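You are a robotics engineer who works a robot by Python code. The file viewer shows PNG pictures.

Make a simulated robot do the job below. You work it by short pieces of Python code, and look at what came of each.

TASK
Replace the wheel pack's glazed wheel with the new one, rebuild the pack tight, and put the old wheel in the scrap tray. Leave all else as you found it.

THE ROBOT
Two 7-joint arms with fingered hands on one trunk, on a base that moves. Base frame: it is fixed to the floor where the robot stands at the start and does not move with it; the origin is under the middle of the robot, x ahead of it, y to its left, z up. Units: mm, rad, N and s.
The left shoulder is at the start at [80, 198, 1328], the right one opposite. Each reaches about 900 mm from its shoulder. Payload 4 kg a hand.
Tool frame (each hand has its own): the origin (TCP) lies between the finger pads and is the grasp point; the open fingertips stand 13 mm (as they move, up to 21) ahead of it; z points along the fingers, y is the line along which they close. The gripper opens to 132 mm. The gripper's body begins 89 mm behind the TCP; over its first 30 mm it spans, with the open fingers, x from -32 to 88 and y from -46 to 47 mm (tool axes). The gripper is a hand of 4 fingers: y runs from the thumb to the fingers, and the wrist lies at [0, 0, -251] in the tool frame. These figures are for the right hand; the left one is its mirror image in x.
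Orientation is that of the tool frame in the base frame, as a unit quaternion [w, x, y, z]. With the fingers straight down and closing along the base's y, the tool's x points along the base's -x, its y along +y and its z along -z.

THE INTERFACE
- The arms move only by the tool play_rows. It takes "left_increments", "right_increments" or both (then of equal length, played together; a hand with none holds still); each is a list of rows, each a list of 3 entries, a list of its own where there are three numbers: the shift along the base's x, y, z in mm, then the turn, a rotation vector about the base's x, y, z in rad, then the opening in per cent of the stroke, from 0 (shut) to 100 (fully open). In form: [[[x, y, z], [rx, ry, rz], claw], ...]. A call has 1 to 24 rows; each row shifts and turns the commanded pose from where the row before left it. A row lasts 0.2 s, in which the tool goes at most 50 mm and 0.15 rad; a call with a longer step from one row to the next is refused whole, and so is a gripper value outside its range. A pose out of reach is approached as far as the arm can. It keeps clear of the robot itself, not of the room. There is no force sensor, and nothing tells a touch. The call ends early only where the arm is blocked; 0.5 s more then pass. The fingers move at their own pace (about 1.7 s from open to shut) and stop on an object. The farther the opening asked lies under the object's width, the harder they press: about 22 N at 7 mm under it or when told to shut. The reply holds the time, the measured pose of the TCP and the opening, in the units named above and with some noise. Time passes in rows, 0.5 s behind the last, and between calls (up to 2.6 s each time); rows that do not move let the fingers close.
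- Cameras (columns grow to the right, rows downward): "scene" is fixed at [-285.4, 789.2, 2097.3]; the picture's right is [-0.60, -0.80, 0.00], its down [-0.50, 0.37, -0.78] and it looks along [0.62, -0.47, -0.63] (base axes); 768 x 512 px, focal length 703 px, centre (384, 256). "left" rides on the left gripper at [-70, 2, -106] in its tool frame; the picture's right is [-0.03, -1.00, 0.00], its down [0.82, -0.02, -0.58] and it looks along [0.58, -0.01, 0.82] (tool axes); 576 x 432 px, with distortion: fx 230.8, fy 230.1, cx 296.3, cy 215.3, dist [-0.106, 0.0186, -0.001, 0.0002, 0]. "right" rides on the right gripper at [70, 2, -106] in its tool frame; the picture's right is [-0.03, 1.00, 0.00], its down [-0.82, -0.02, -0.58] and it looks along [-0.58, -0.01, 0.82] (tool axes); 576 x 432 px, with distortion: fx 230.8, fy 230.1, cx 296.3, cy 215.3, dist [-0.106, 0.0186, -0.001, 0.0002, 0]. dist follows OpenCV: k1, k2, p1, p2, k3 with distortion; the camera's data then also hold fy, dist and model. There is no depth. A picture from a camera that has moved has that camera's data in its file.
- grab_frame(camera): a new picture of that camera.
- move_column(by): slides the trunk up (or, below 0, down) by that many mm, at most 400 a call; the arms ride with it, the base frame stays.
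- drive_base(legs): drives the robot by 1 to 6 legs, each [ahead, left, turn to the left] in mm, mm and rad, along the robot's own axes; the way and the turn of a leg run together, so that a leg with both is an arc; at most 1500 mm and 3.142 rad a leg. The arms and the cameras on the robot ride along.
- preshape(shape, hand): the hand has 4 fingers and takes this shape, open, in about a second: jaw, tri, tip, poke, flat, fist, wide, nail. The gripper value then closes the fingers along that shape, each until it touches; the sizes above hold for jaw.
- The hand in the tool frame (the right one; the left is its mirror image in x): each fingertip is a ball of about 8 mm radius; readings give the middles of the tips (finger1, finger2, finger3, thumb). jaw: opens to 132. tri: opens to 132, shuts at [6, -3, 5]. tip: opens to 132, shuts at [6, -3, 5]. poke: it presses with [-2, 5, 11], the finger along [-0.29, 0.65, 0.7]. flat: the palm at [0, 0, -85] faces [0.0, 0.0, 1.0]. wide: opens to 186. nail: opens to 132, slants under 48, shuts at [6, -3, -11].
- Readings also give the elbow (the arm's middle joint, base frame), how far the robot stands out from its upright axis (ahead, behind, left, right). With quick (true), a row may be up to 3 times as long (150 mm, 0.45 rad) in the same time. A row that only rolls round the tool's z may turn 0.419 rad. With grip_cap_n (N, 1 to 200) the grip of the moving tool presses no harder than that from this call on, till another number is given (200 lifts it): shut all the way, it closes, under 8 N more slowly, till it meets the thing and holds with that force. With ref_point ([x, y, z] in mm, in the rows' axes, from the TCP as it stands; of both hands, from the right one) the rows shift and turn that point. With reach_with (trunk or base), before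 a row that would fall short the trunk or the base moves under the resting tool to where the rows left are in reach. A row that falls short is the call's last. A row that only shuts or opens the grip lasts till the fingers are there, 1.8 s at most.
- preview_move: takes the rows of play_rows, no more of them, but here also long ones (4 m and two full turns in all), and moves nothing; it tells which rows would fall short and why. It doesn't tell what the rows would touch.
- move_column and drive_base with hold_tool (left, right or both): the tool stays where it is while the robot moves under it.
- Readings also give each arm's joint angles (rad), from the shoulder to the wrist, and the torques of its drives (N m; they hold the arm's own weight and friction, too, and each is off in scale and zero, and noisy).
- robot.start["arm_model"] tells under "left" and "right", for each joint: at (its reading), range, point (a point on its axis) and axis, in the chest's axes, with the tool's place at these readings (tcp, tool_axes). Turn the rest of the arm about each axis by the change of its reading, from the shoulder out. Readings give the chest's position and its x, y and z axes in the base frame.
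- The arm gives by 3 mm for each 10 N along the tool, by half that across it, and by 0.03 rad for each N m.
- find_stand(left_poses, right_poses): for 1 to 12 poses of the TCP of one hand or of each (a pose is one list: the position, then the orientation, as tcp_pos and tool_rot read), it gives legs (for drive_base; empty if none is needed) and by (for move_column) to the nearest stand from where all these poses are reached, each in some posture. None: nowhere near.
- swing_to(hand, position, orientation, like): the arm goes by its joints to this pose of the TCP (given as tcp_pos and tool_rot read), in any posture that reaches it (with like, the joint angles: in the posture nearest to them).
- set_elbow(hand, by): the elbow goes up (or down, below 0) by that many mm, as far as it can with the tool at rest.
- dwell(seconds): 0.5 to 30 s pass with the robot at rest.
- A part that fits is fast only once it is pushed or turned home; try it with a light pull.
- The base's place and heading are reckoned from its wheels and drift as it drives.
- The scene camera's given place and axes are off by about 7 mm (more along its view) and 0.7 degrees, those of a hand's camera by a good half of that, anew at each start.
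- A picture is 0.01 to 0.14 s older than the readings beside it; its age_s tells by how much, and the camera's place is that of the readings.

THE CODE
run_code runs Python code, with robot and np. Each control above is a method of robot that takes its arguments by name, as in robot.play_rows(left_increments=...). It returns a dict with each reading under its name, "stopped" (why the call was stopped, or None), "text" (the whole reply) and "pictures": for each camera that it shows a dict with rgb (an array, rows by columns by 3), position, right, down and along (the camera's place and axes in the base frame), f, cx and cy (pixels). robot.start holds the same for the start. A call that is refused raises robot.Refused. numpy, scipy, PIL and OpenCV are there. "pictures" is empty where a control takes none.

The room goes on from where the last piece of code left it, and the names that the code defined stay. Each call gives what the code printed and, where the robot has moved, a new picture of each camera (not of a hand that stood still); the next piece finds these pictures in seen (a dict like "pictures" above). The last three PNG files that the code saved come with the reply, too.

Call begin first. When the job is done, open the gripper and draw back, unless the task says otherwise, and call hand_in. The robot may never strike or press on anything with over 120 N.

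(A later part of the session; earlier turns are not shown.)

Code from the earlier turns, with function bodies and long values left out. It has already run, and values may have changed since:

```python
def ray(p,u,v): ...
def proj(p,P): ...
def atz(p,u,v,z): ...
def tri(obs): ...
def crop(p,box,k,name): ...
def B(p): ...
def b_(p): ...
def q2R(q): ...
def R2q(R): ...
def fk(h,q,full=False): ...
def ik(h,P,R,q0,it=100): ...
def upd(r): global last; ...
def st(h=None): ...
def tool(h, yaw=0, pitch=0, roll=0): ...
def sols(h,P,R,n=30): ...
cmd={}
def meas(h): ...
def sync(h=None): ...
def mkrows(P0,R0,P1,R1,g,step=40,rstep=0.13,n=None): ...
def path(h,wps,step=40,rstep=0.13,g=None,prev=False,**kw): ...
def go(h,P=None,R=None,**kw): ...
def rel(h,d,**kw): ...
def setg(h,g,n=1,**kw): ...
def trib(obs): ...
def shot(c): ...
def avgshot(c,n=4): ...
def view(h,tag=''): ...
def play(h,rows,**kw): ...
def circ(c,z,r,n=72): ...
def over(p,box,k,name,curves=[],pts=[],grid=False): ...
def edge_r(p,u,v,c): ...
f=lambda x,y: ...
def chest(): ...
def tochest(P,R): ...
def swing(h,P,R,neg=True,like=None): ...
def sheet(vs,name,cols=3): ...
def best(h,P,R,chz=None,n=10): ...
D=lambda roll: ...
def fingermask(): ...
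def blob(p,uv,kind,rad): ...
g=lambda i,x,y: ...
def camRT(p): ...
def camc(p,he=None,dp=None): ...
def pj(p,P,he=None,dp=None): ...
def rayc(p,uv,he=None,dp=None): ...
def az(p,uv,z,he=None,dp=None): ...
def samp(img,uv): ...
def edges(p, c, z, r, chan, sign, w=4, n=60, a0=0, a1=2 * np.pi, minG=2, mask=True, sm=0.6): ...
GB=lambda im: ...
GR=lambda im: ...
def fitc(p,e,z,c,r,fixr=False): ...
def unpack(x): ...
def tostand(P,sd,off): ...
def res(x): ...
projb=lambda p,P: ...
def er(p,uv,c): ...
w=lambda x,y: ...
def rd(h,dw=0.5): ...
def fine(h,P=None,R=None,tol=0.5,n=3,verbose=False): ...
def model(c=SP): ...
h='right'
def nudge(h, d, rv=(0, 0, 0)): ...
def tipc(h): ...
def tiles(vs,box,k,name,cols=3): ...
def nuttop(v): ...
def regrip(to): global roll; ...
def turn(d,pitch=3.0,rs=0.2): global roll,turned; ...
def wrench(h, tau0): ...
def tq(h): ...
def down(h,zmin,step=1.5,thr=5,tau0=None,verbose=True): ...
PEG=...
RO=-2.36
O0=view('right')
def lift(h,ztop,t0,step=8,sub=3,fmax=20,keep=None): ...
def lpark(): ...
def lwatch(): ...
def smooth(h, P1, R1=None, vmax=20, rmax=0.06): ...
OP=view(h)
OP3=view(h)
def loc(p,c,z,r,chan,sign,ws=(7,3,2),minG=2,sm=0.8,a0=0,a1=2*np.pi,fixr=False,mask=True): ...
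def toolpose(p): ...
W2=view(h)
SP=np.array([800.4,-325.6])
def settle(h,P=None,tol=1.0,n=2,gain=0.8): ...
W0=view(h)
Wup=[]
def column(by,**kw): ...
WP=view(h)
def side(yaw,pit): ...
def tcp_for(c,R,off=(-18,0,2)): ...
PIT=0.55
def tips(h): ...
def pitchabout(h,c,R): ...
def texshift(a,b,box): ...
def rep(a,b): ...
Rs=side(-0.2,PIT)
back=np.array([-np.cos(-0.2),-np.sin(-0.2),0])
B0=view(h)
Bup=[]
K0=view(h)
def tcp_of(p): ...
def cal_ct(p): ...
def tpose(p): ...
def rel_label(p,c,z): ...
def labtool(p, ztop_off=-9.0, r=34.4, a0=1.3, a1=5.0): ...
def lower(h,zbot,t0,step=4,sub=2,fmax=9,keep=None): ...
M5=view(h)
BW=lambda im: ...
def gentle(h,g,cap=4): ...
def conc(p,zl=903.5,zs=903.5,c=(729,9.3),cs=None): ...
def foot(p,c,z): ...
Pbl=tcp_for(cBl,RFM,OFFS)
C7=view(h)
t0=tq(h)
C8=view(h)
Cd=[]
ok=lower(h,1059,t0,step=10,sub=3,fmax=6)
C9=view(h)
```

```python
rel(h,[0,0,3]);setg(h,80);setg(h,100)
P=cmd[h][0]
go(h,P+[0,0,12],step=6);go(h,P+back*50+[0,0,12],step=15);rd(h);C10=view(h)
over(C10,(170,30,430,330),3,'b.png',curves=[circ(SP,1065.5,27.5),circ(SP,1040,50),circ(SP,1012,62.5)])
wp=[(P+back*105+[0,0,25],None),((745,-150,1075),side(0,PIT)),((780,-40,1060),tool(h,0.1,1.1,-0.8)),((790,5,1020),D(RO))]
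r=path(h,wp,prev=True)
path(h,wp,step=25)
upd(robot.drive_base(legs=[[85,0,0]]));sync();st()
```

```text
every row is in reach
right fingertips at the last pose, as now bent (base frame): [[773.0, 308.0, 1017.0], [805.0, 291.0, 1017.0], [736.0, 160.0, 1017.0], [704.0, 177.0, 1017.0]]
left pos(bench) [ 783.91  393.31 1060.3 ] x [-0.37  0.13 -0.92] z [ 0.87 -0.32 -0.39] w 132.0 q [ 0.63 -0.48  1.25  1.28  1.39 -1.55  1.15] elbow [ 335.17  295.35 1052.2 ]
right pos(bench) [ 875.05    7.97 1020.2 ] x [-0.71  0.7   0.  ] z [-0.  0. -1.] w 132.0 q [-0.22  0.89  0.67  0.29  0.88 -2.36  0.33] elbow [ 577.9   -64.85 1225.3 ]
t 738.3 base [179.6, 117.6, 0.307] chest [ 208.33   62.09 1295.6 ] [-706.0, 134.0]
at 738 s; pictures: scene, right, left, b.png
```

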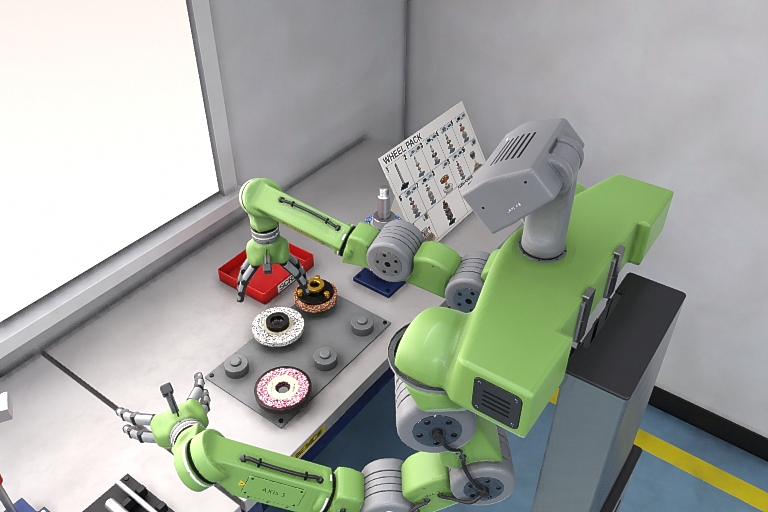

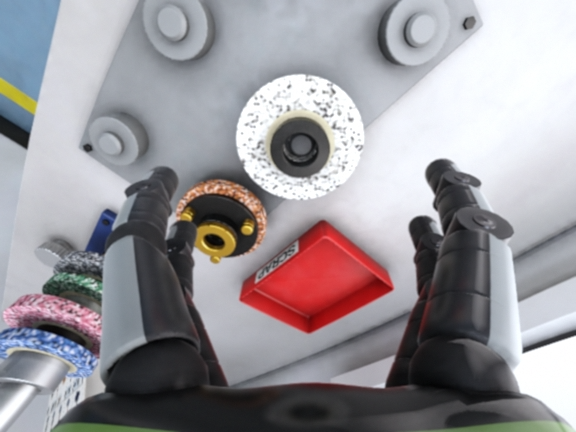

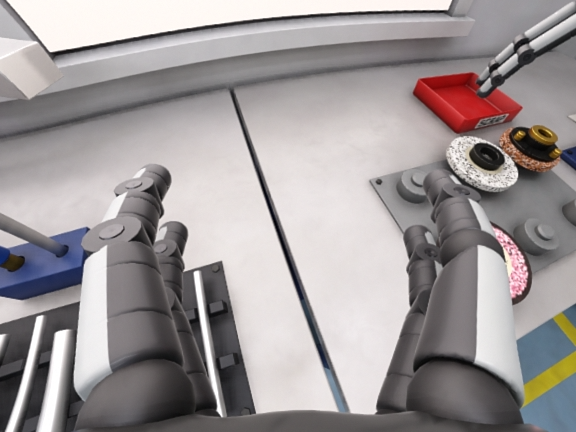

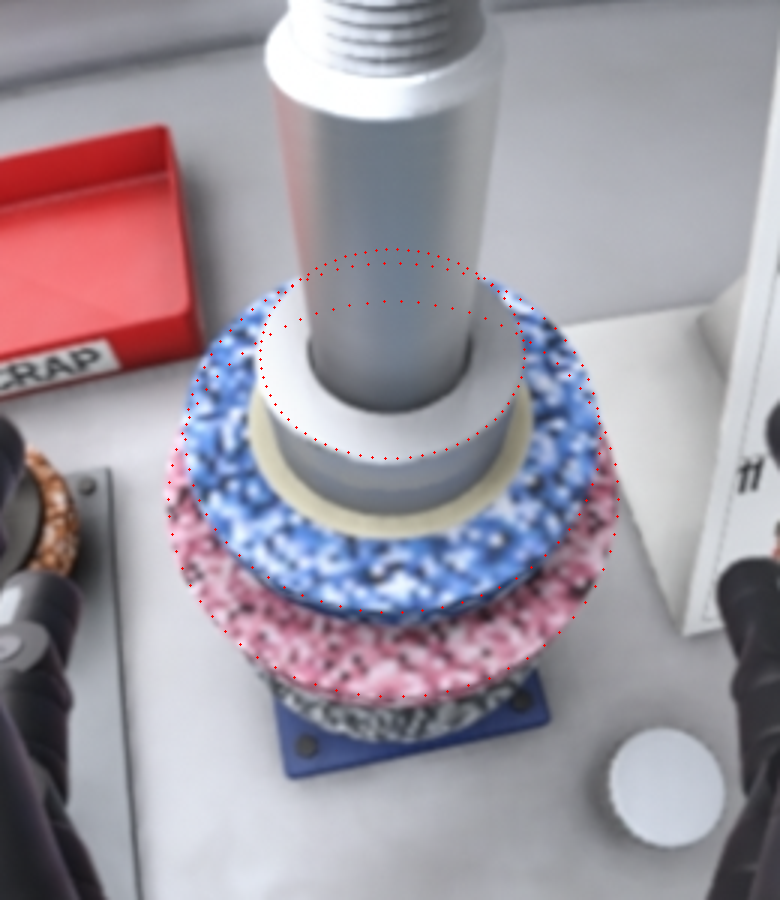

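```python
go(h,np.r_[PEG['BM'],935],D(RO),step=20);settle(h)
A=view(h)
def wl(p,c,z):
    a=loc(p,c,z,34,GB,-1,a0=2.36-1.6,a1=2.36+1.6,mask=False);P=tpose(p)[0];return a[0],a[0][:2]-P[:2],P
print(wl(A,PEG['BM'],904),wl(WP,PEG['BM'],904),wl(W0,SP,1078),sep='\n')
e=wl(A,PEG['BM'],904)[1]-wl(W0,SP,1078)[1];print(e)
PW=np.r_[meas(h)[0][:2]+e,904.5]
t0=tq(h)
go(h,PW,step=6);print(wrench(h,t0));settle(h)
A2_=view(h);print(wl(A2_,PEG['BM'],904))
tiles([WP,A2_],(160,70,450,300),2.8,'a.png')
```

```text
settled [877.95   5.1  934.8 ] [1.02 1.72 2.97]
(array([877.08,   4.71,  33.88]), array([-0.36, -2.05]), array([877.43,   6.77, 935.21]))
(array([876.52,   3.48,  33.72]), array([-1.14, -2.36]), array([877.66,   5.84, 904.96]))
(array([ 799.7 , -326.59,   34.36]), array([-0.09, -2.59]), array([ 799.79, -324.  , 1079.6 ]))
[-0.27  0.53]
[0.07 0.01 0.02]
settled [878.44   5.69 904.2 ] [1.02 1.72 2.97]
(array([877.02,   4.64,  33.96]), array([-0.26, -2.57]), array([877.29,   7.2 , 905.62]))
at 744 s; pictures: scene, right, a.png
```

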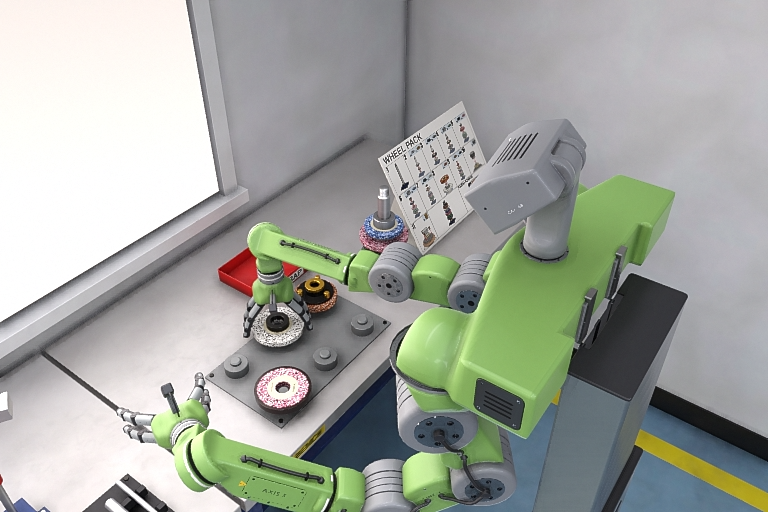

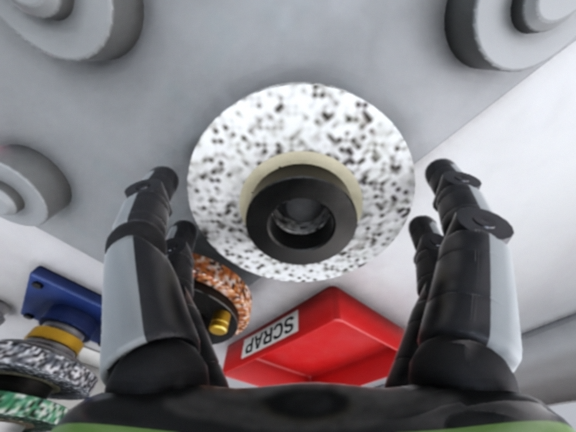

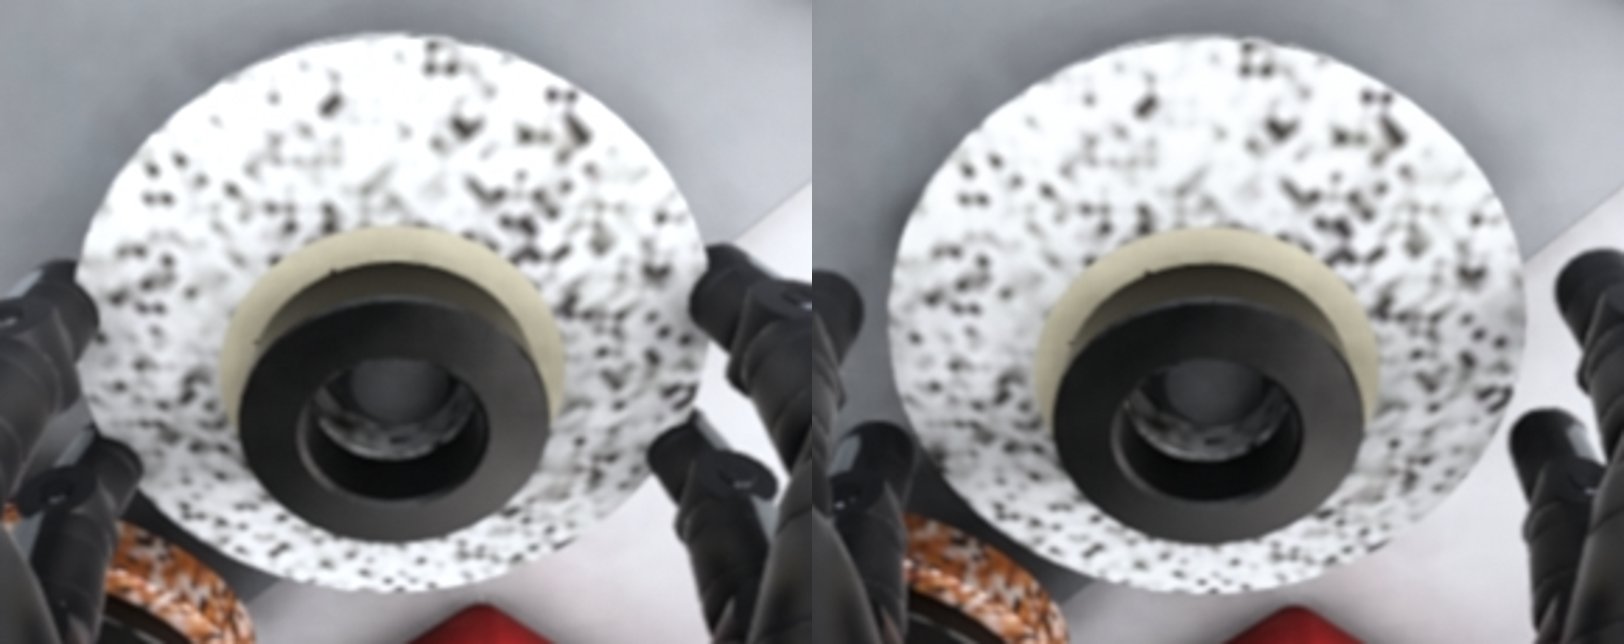

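```python
gentle(h,72);print(tipc(h));X0_=view(h)
t0=tq(h);lift(h,918,t0,step=7)
smooth(h,np.r_[PEG['BM'],980]);X1=view(h)
column(118);st(h);print(cmd[h][0])
wp=[((860,-160,1187),None),((801.3,-325.3,1187),None),((801.3,-325.3,1075),None)]
r=path(h,wp,prev=True)
smooth(h,wp[0][0]);smooth(h,wp[1][0]);settle(h)
X2=view(h)
tiles([X0_,X2,Wup[-1]],(190,70,410,290),2.6,'a.png')
```

```text
grip 117.8 116.0 time 3.9
centre in tool [-1.53 -0.73] R 66.8 -> bench [879.01   4.1  904.49]
911.5 [876.35   5.69 912.5 ] F [ 0.37 -0.1  -5.12] tilt [-0.69  2.74  2.97]
918.0 [876.52   4.18 917.8 ] F [ 0.35  0.19 -5.66] tilt [-0.69  2.74  2.97]
right pos(bench) [ 877.24    5.53 1099.9 ] x [-0.7   0.71  0.  ] z [-0.  0. -1.] w 115.5 q [-0.22  0.85  0.6   0.35  0.82 -2.26  0.27] elbow [ 577.82  -68.58 1317.4 ]
t 753.9 base [179.3, 117.5, 0.309] chest [ 207.52   62.86 1411.1 ] [-824.0, 16.0]
[ 877.7    5.  1098. ]
every row is in reach
right fingertips at the last pose, as now bent (base frame): [[874.0, -15.0, 1070.0], [906.0, -31.0, 1070.0], [846.0, -145.0, 1070.0], [814.0, -127.0, 1069.0]]
settled [ 800.7 -325.6 1187.2] [-1.02 -1.72 -5.27]
at 763 s; pictures: scene, right, left, a.png
```

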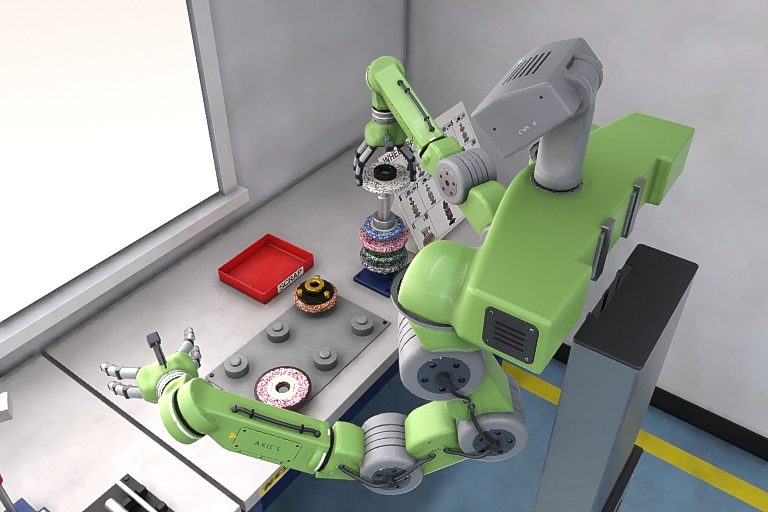

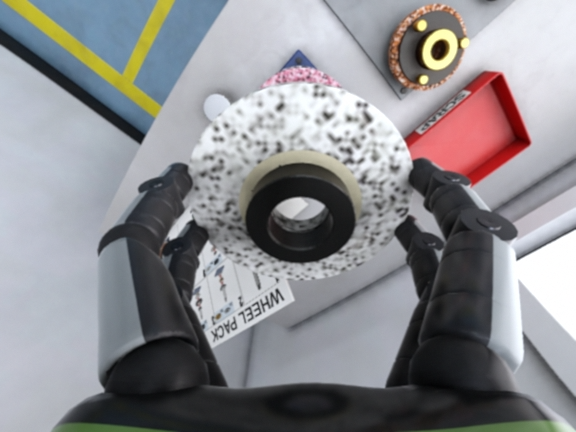

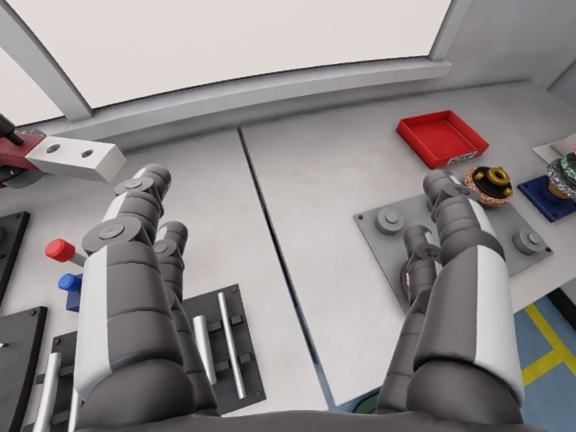

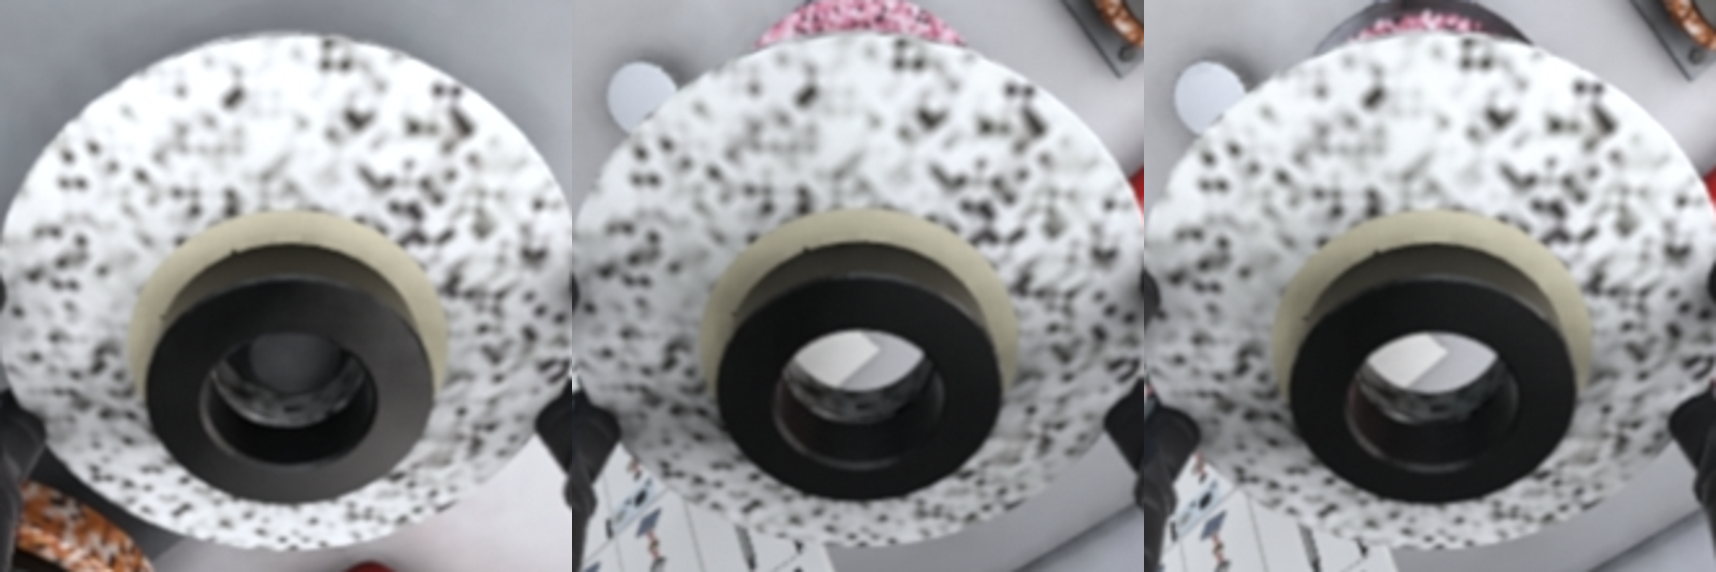

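```python
go(h,(801.3,-325.5,1172),step=5);t0=tq(h)
ok=lower(h,1152,t0,step=5,fmax=4);rd(h);X3=view(h)
print(tpose(X3)[0],tpose(Wup[3])[0])
tiles([Wup[3],X3],(240,150,370,280),6,'a.png')
```

```text
1167.0 [ 799.27 -324.12 1167.6 ] F [-0.82  0.37  0.57]
1162.0 [ 799.76 -323.54 1163.2 ] F [-0.89  0.44  1.14]
1157.0 [ 799.87 -324.2  1156.5 ] F [-1.3   0.83  1.08]
1152.0 [ 800.55 -323.68 1153.6 ] F [-1.04  0.54  0.94]
[ 800.06 -323.03 1153.23] [ 800.69 -323.08 1153.49]
at 769 s; pictures: scene, right, a.png
```

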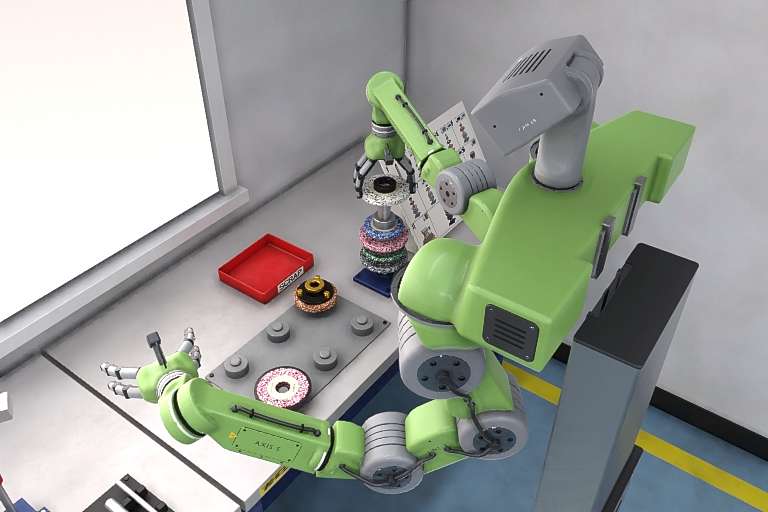

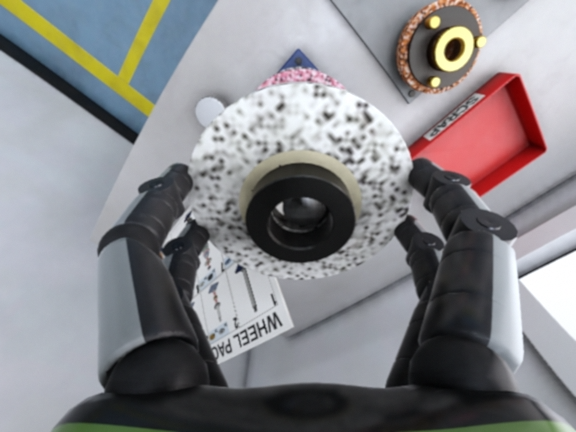

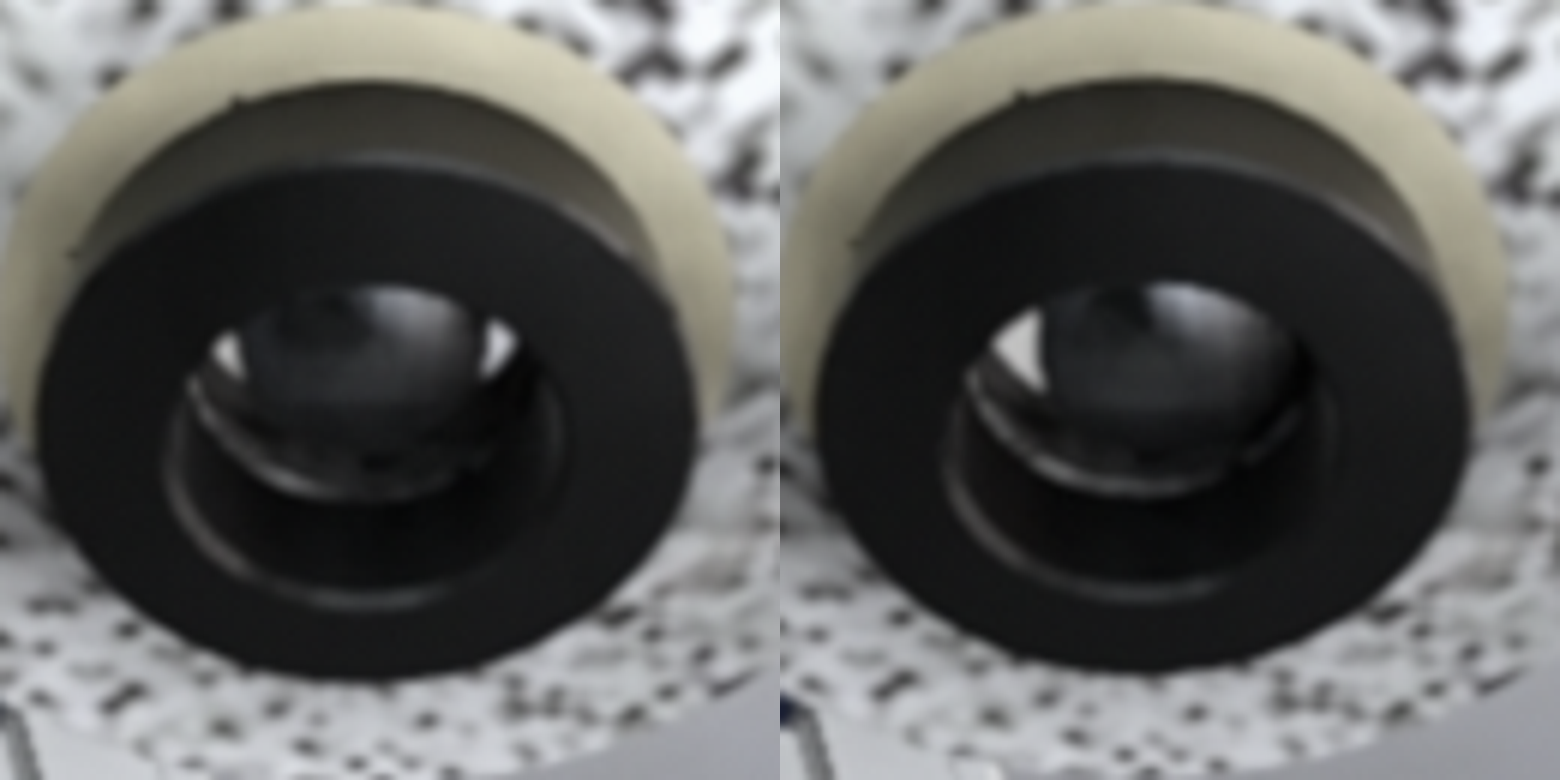

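```python
nudge(h,[1.6,1.1,0]);rd(h);X4=view(h)
Xd=[]
ok=lower(h,1103,t0,step=4,fmax=7,keep=Xd);print(ok)
tiles([X4]+Xd[1::2][-5:],(225,140,385,320),3.2,'a.png')
```

```text
1148.0 [ 801.68 -323.07 1149.2 ] F [-2.66  1.66  1.37]
1144.0 [ 801.95 -323.89 1144.3 ] F [-1.3   0.66  0.94]
1140.0 [ 803.67 -323.05 1140.  ] F [-0.31  0.48 -0.03]
1136.0 [ 801.64 -321.81 1137.3 ] F [-1.07  0.99  0.8 ]
1132.0 [ 801.41 -323.62 1132.8 ] F [0.49 2.   1.07]
1128.0 [ 801.35 -324.86 1128.3 ] F [1.49 2.51 1.41]
1124.0 [ 801.6  -322.63 1124.8 ] F [1.65 2.25 1.07]
1120.0 [ 802.03 -323.29 1122.4 ] F [1.25 0.49 1.49]
1116.0 [ 801.8  -324.05 1117.7 ] F [1.26 1.52 1.83]
1112.0 [ 801.9  -323.04 1113.5 ] F [1.79 1.15 1.27]
1108.0 [ 802.78 -323.93 1108.5 ] F [1.45 2.72 1.77]
1104.0 [ 802.31 -324.42 1104.1 ] F [-0.74  2.23  1.3 ]
1103.0 [ 801.96 -324.21 1103.6 ] F [1.46 1.3  1.69]
True
at 782 s; pictures: scene, right, a.png
```

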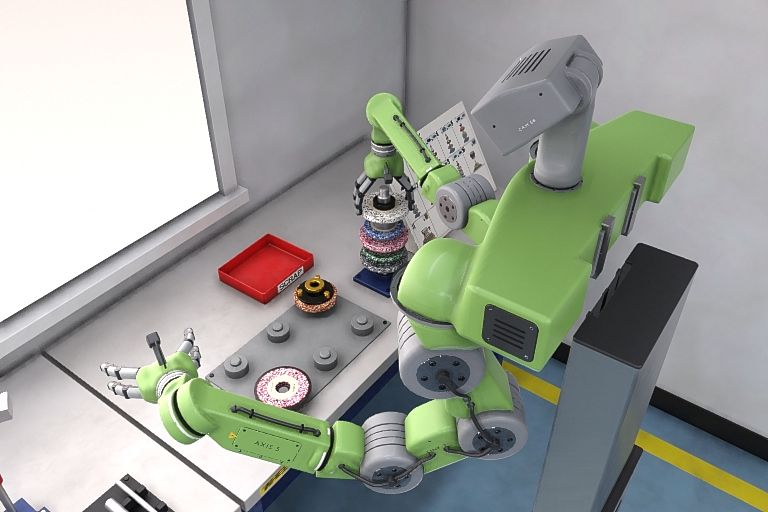

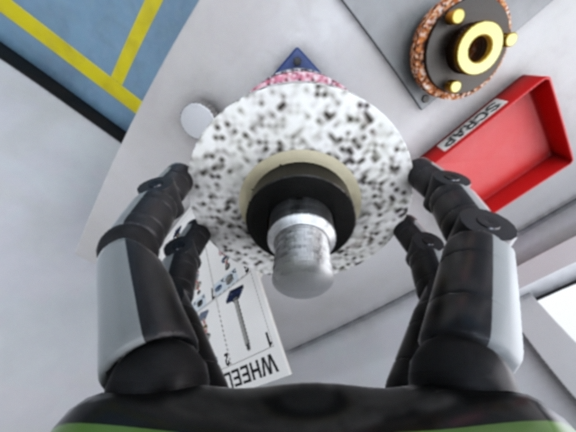

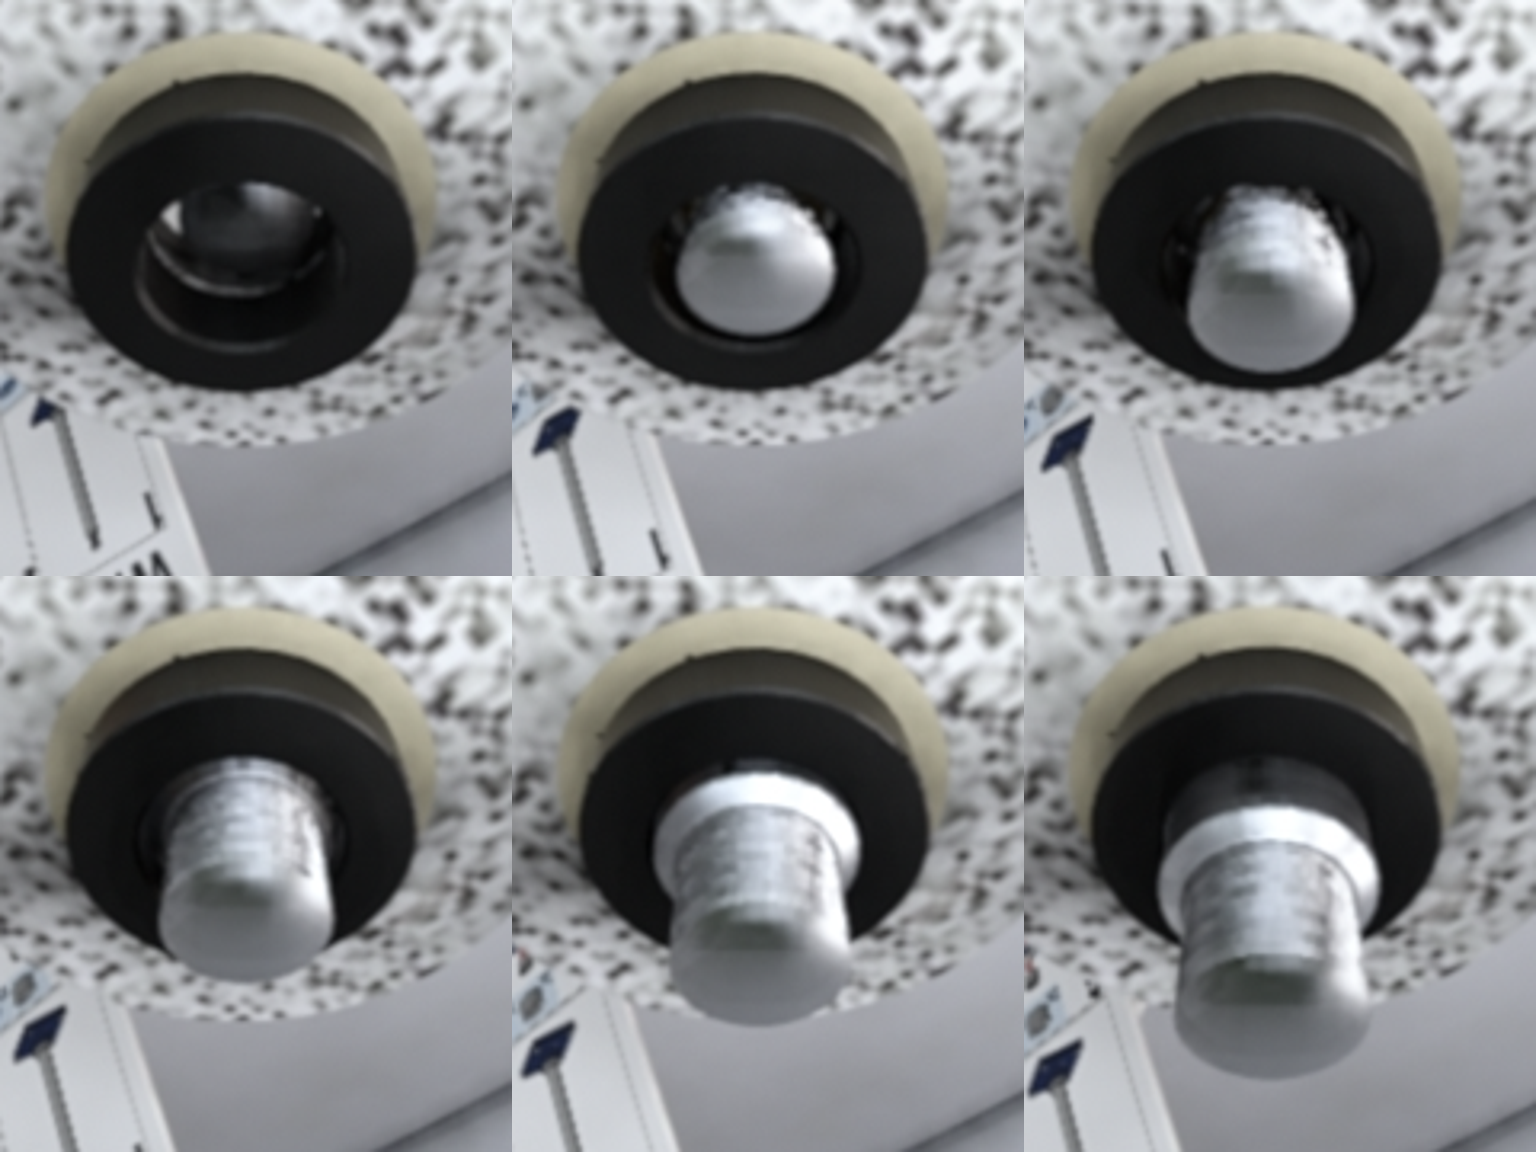

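```python
ok=lower(h,1085,t0,step=9,sub=3,fmax=7);assert ok
print(down(h,1070,step=1.5,thr=6))
X5=view(h);XP=meas(h)[0];print(XP)
assert XP[2]<1083
rel(h,[0,0,2]);setg(h,92);setg(h,100)
rel(h,[0,0,25],step=8);go(h,(802,-324,1188),step=25);rd(h);X6=view(h)
print(loc(X6,SP,1078,34.5,GB,-1,a0=0.6,a1=0.6+3.6),loc(W2,SP,1078,34.5,GB,-1,a0=0.6,a1=0.6+3.6))
path(h,[((860,-165,1188),None),(np.r_[PEG['BR'],1100],None),(np.r_[PEG['BR'],960],None,30)],g=92);settle(h)
OV=view(h)
tiles([W0,X5,OP3,OV],(180,60,420,340),2.6,'a.png',cols=2)
```

```text
1094.0 [ 802.48 -323.53 1095.1 ] F [1.27 2.78 1.84]
1085.0 [ 801.68 -323.07 1085.9 ] F [-1.46  2.19  1.29]
cmd z 1082.0 [ 801.44 -323.52 1083.  ] F [ 1.55 -2.04 -0.88]
cmd z 1080.5 [ 802.98 -324.62 1083.7 ] F [-0.13 -0.53  0.84]
cmd z 1079.0 [ 803.08 -324.65 1083.4 ] F [-0.25 -0.55  3.02]
cmd z 1077.5 [ 803.11 -324.55 1083.2 ] F [ 0.11 -1.37  6.88]
True
[ 803.11 -324.55 1083.2 ]
Traceback (most recent call last):
  File "code100", line 5, in <module>
    assert XP[2]<1083
           ^^^^^^^^^^
AssertionError
at 788 s; pictures: scene, right
```

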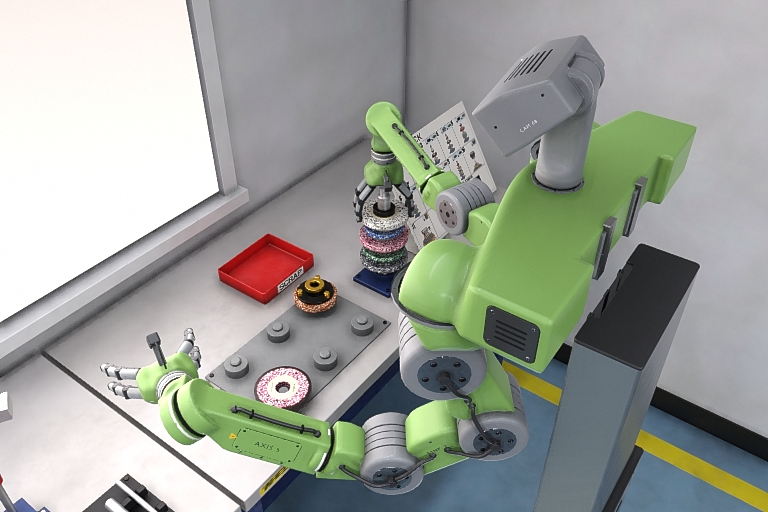

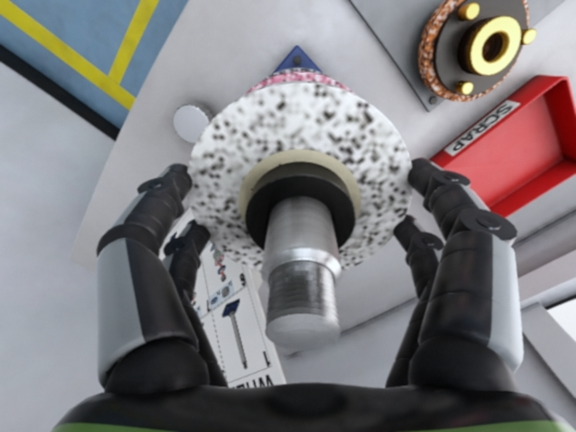

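```python
print(tpose(W0)[0],tpose(X5)[0],tpose(K0)[0],tpose(M5)[0],tpose(B0)[0],tpose(C9)[0])
tiles([W0,X5],(210,130,390,370),4.4,'a.png')
tiles([K0,M5,B0,C9],(190,0,410,300),2.4,'b.png',cols=2)
```

```text
[ 799.79 -324.   1079.6 ] [ 801.73 -321.91 1081.8 ] [ 804.46 -327.58 1021.9 ] [ 804.65 -326.63 1025.1 ] [ 804.86 -327.01 1050.05] [ 805.66 -327.52 1053.82]
at 788 s; pictures: a.png, b.png
```

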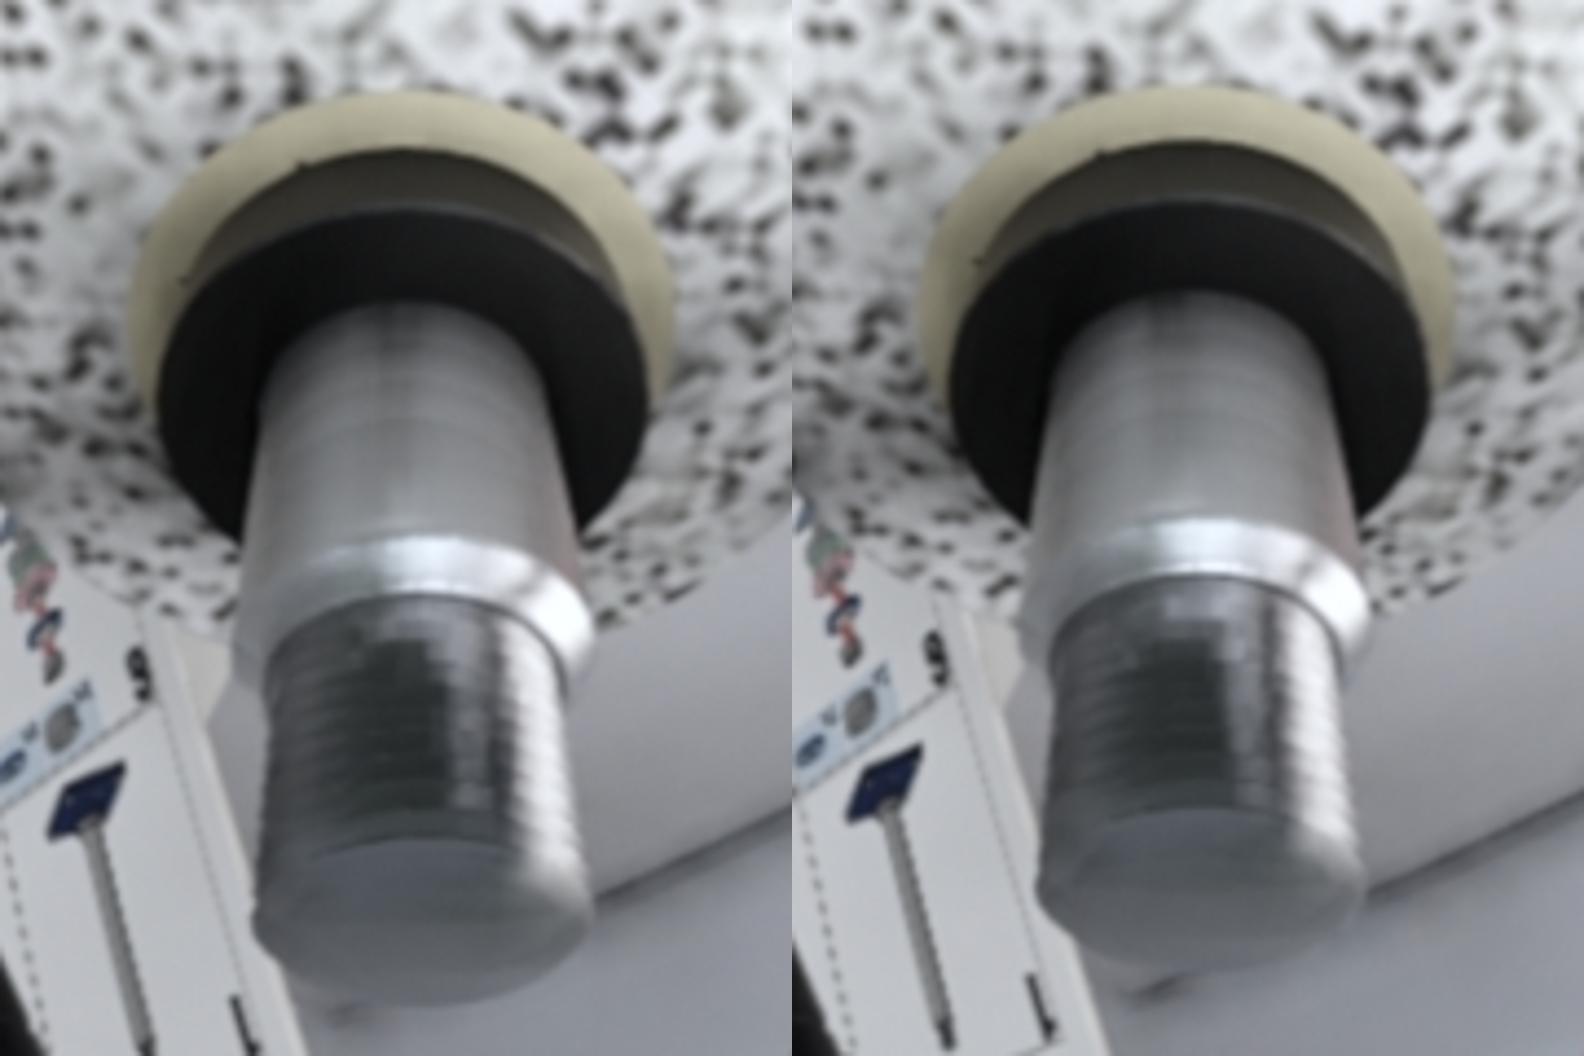

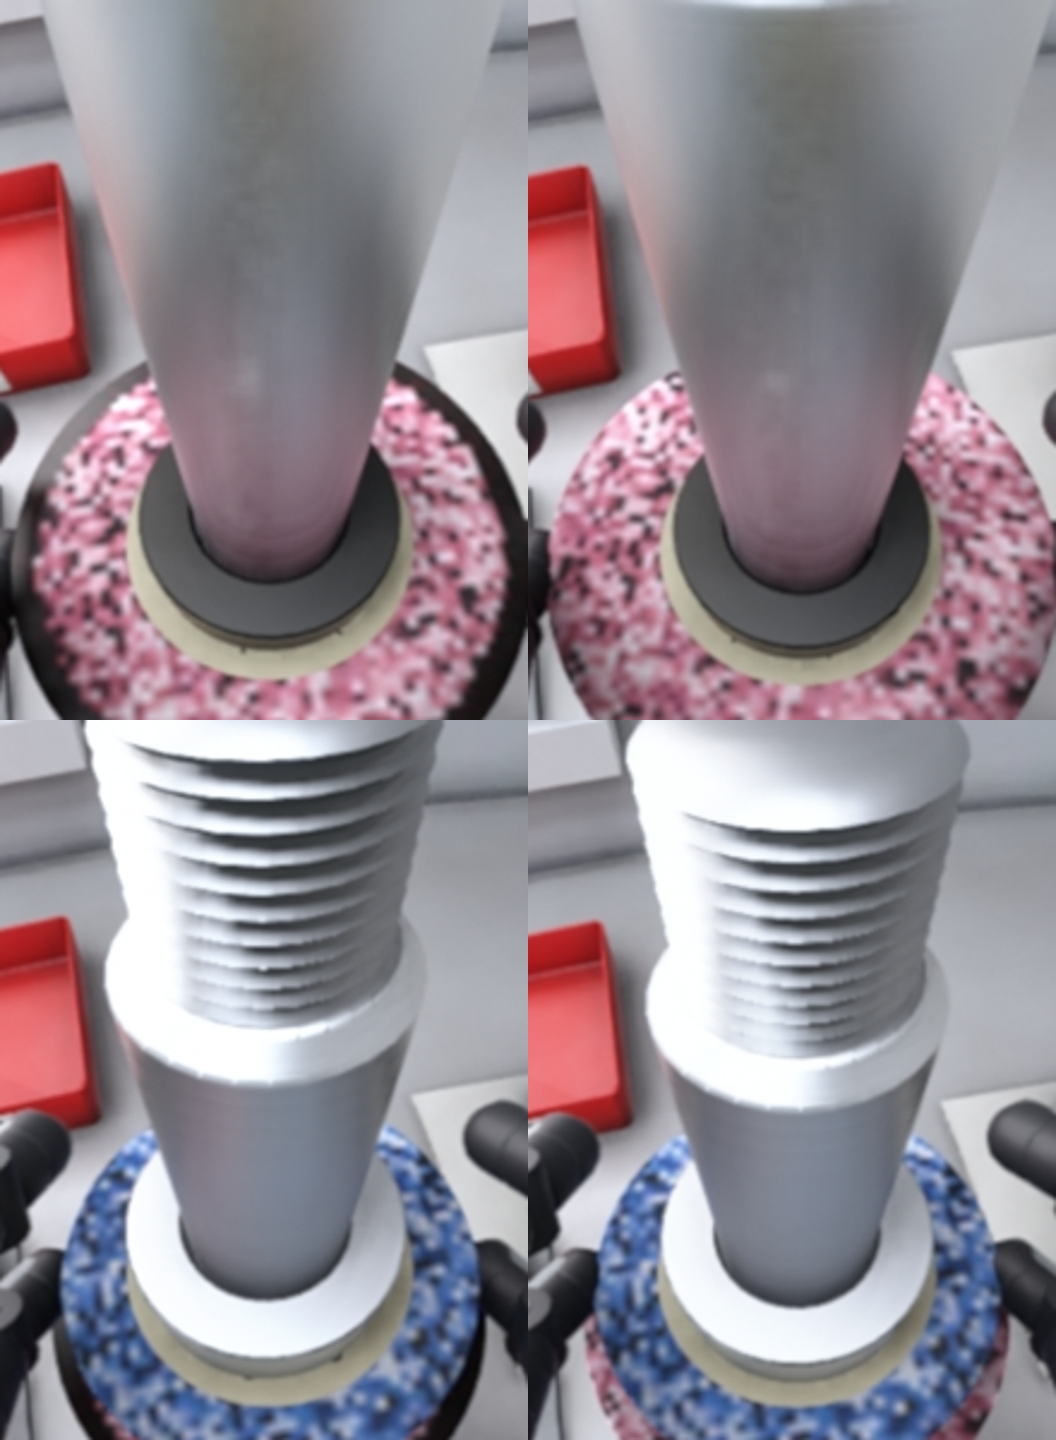

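```python
rel(h,[0,0,2.5]);setg(h,92);setg(h,100)
rel(h,[0,0,25],step=8);go(h,(802,-324,1188),step=25);rd(h);X6=view(h)
print(loc(X6,SP,1078,34.5,GB,-1,a0=0.6,a1=0.6+3.6),loc(W2,SP,1078,34.5,GB,-1,a0=0.6,a1=0.6+3.6))
path(h,[((860,-165,1188),None),(np.r_[PEG['BR'],1100],None),(np.r_[PEG['BR'],960],None,30)],g=92);settle(h)
OV=view(h)
tiles([W2,X6,OP3,OV],(200,60,400,260),3.2,'a.png',cols=2)
```

```text
(array([ 800.06, -325.02,   34.13]), np.float64(0.09280151085785704), 72) (array([ 800.42, -325.73,   34.13]), np.float64(0.08973570054438085), 72)
settled [ 876.38 -134.32  960.8 ] [ 9.61 -3.4   4.91]
at 800 s; pictures: scene, right, a.png
```

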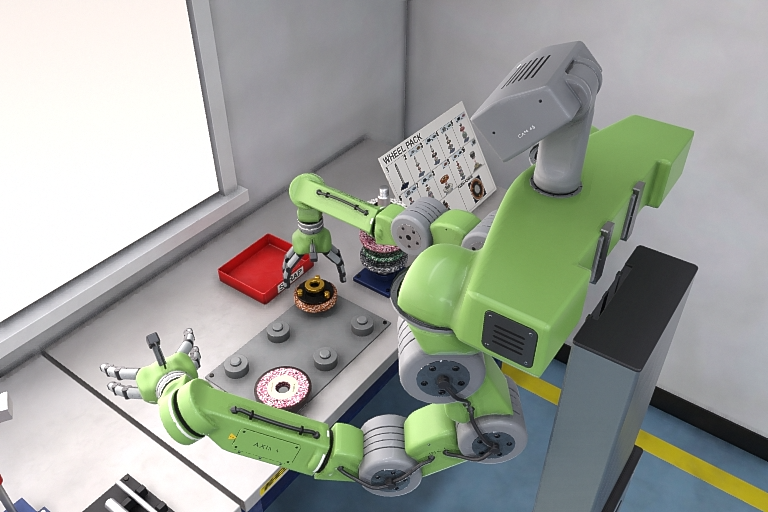

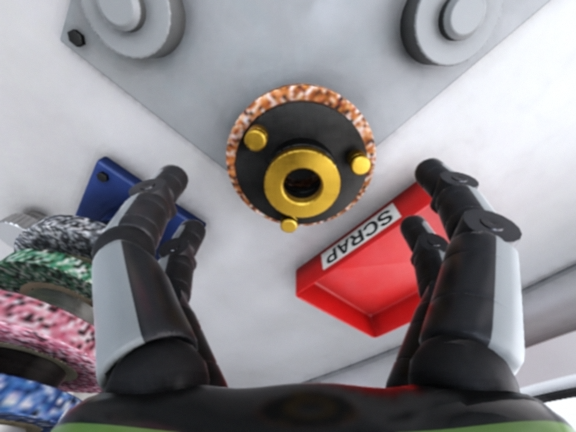

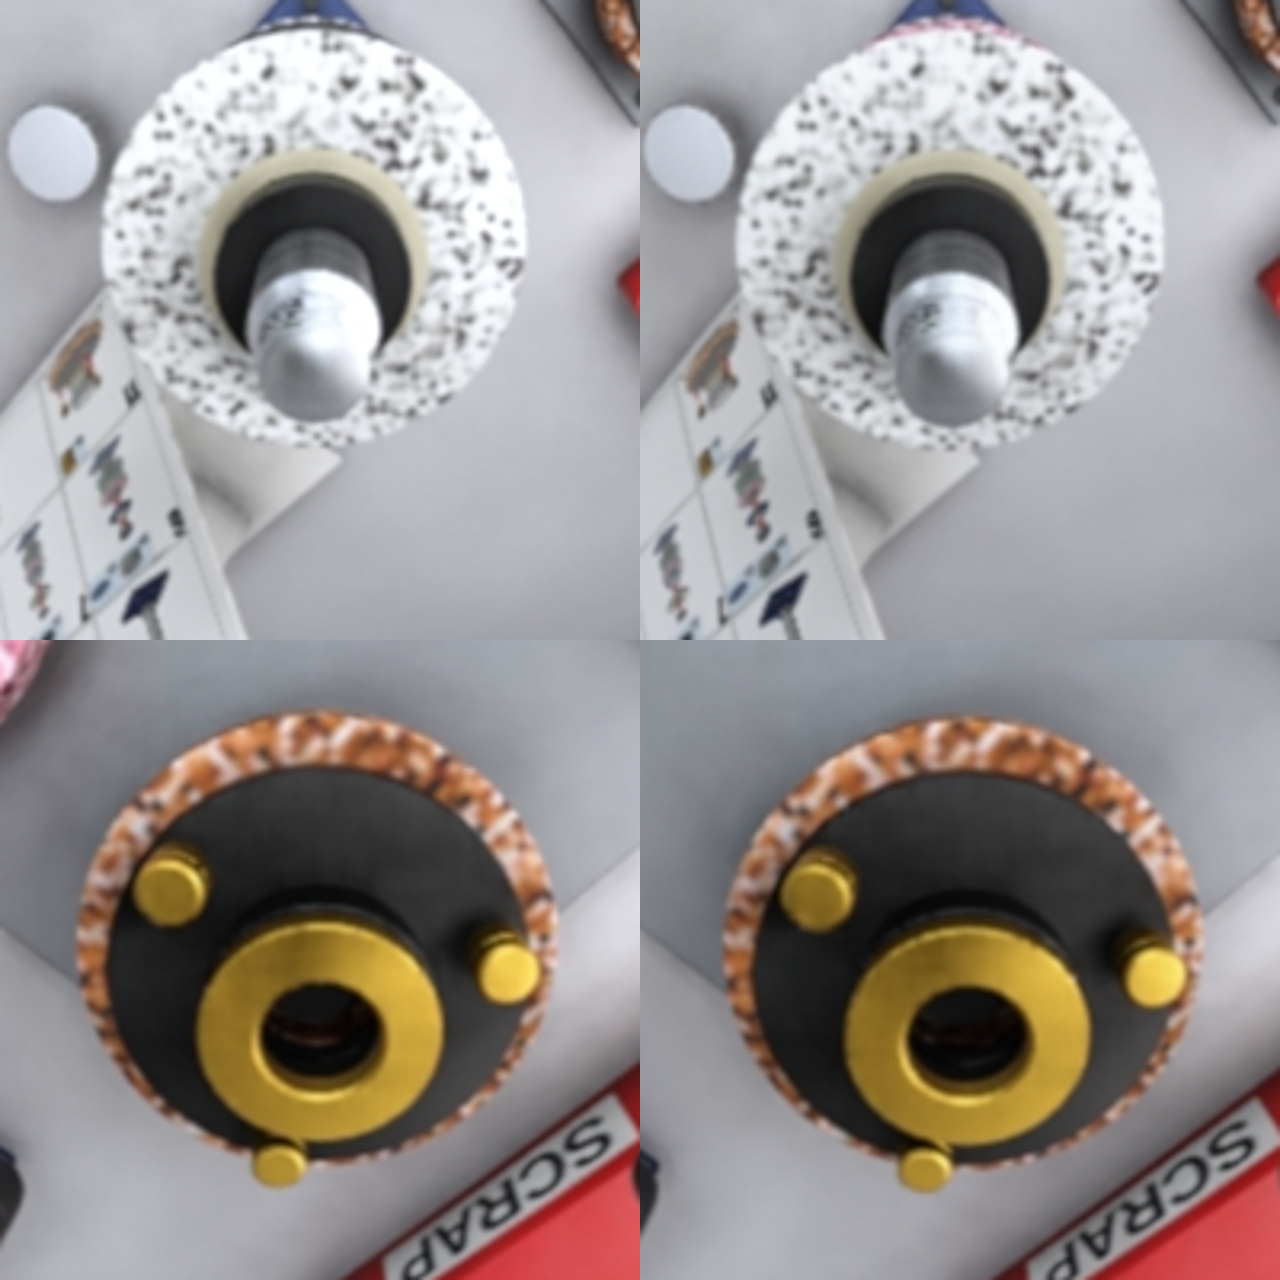

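```python
YB=lambda im:im[...,0]-im[...,2]
def wash(p,c,z):
    a=loc(p,c,z,12.5,YB,1,mask=False,ws=(5,3,2),a0=2.36-1.3,a1=2.36+1.3,fixr=True)
    b=loc(p,c,z,23.5,YB,-1,mask=False,ws=(5,3,2),a0=2.36+1.3,a1=2.36+2*np.pi-1.3)
    P=tpose(p)[0];return b[0],b[0][:2]-P[:2],P[2]
t0=tq(h)
go(h,np.r_[PEG['BR'],925],step=12);go(h,np.r_[PEG['BR'],906],step=5);print(wrench(h,t0));settle(h)
Y0=view(h)
print(wash(OP,PEG['BR'],936),wash(Y0,PEG['BR'],936),wash(O0,SP,1139),sep='\n')
tiles([OP,Y0],(170,80,430,300),3,'a.png')
```

```text
[ 0.19 -0.28  0.22]
settled [ 876.42 -134.54  907.5 ] [ 5.48  1.39 -3.33]
(array([ 873.75, -133.59,   23.83]), array([-2.08, -0.51]), np.float64(906.5986328000224))
(array([ 876.03, -133.31,   23.94]), array([-0.15,  0.14]), np.float64(906.2229515969902))
(array([ 799.13, -324.93,   24.23]), array([-1.97, -0.74]), np.float64(1109.052936155497))
at 806 s; pictures: scene, right, a.png
```

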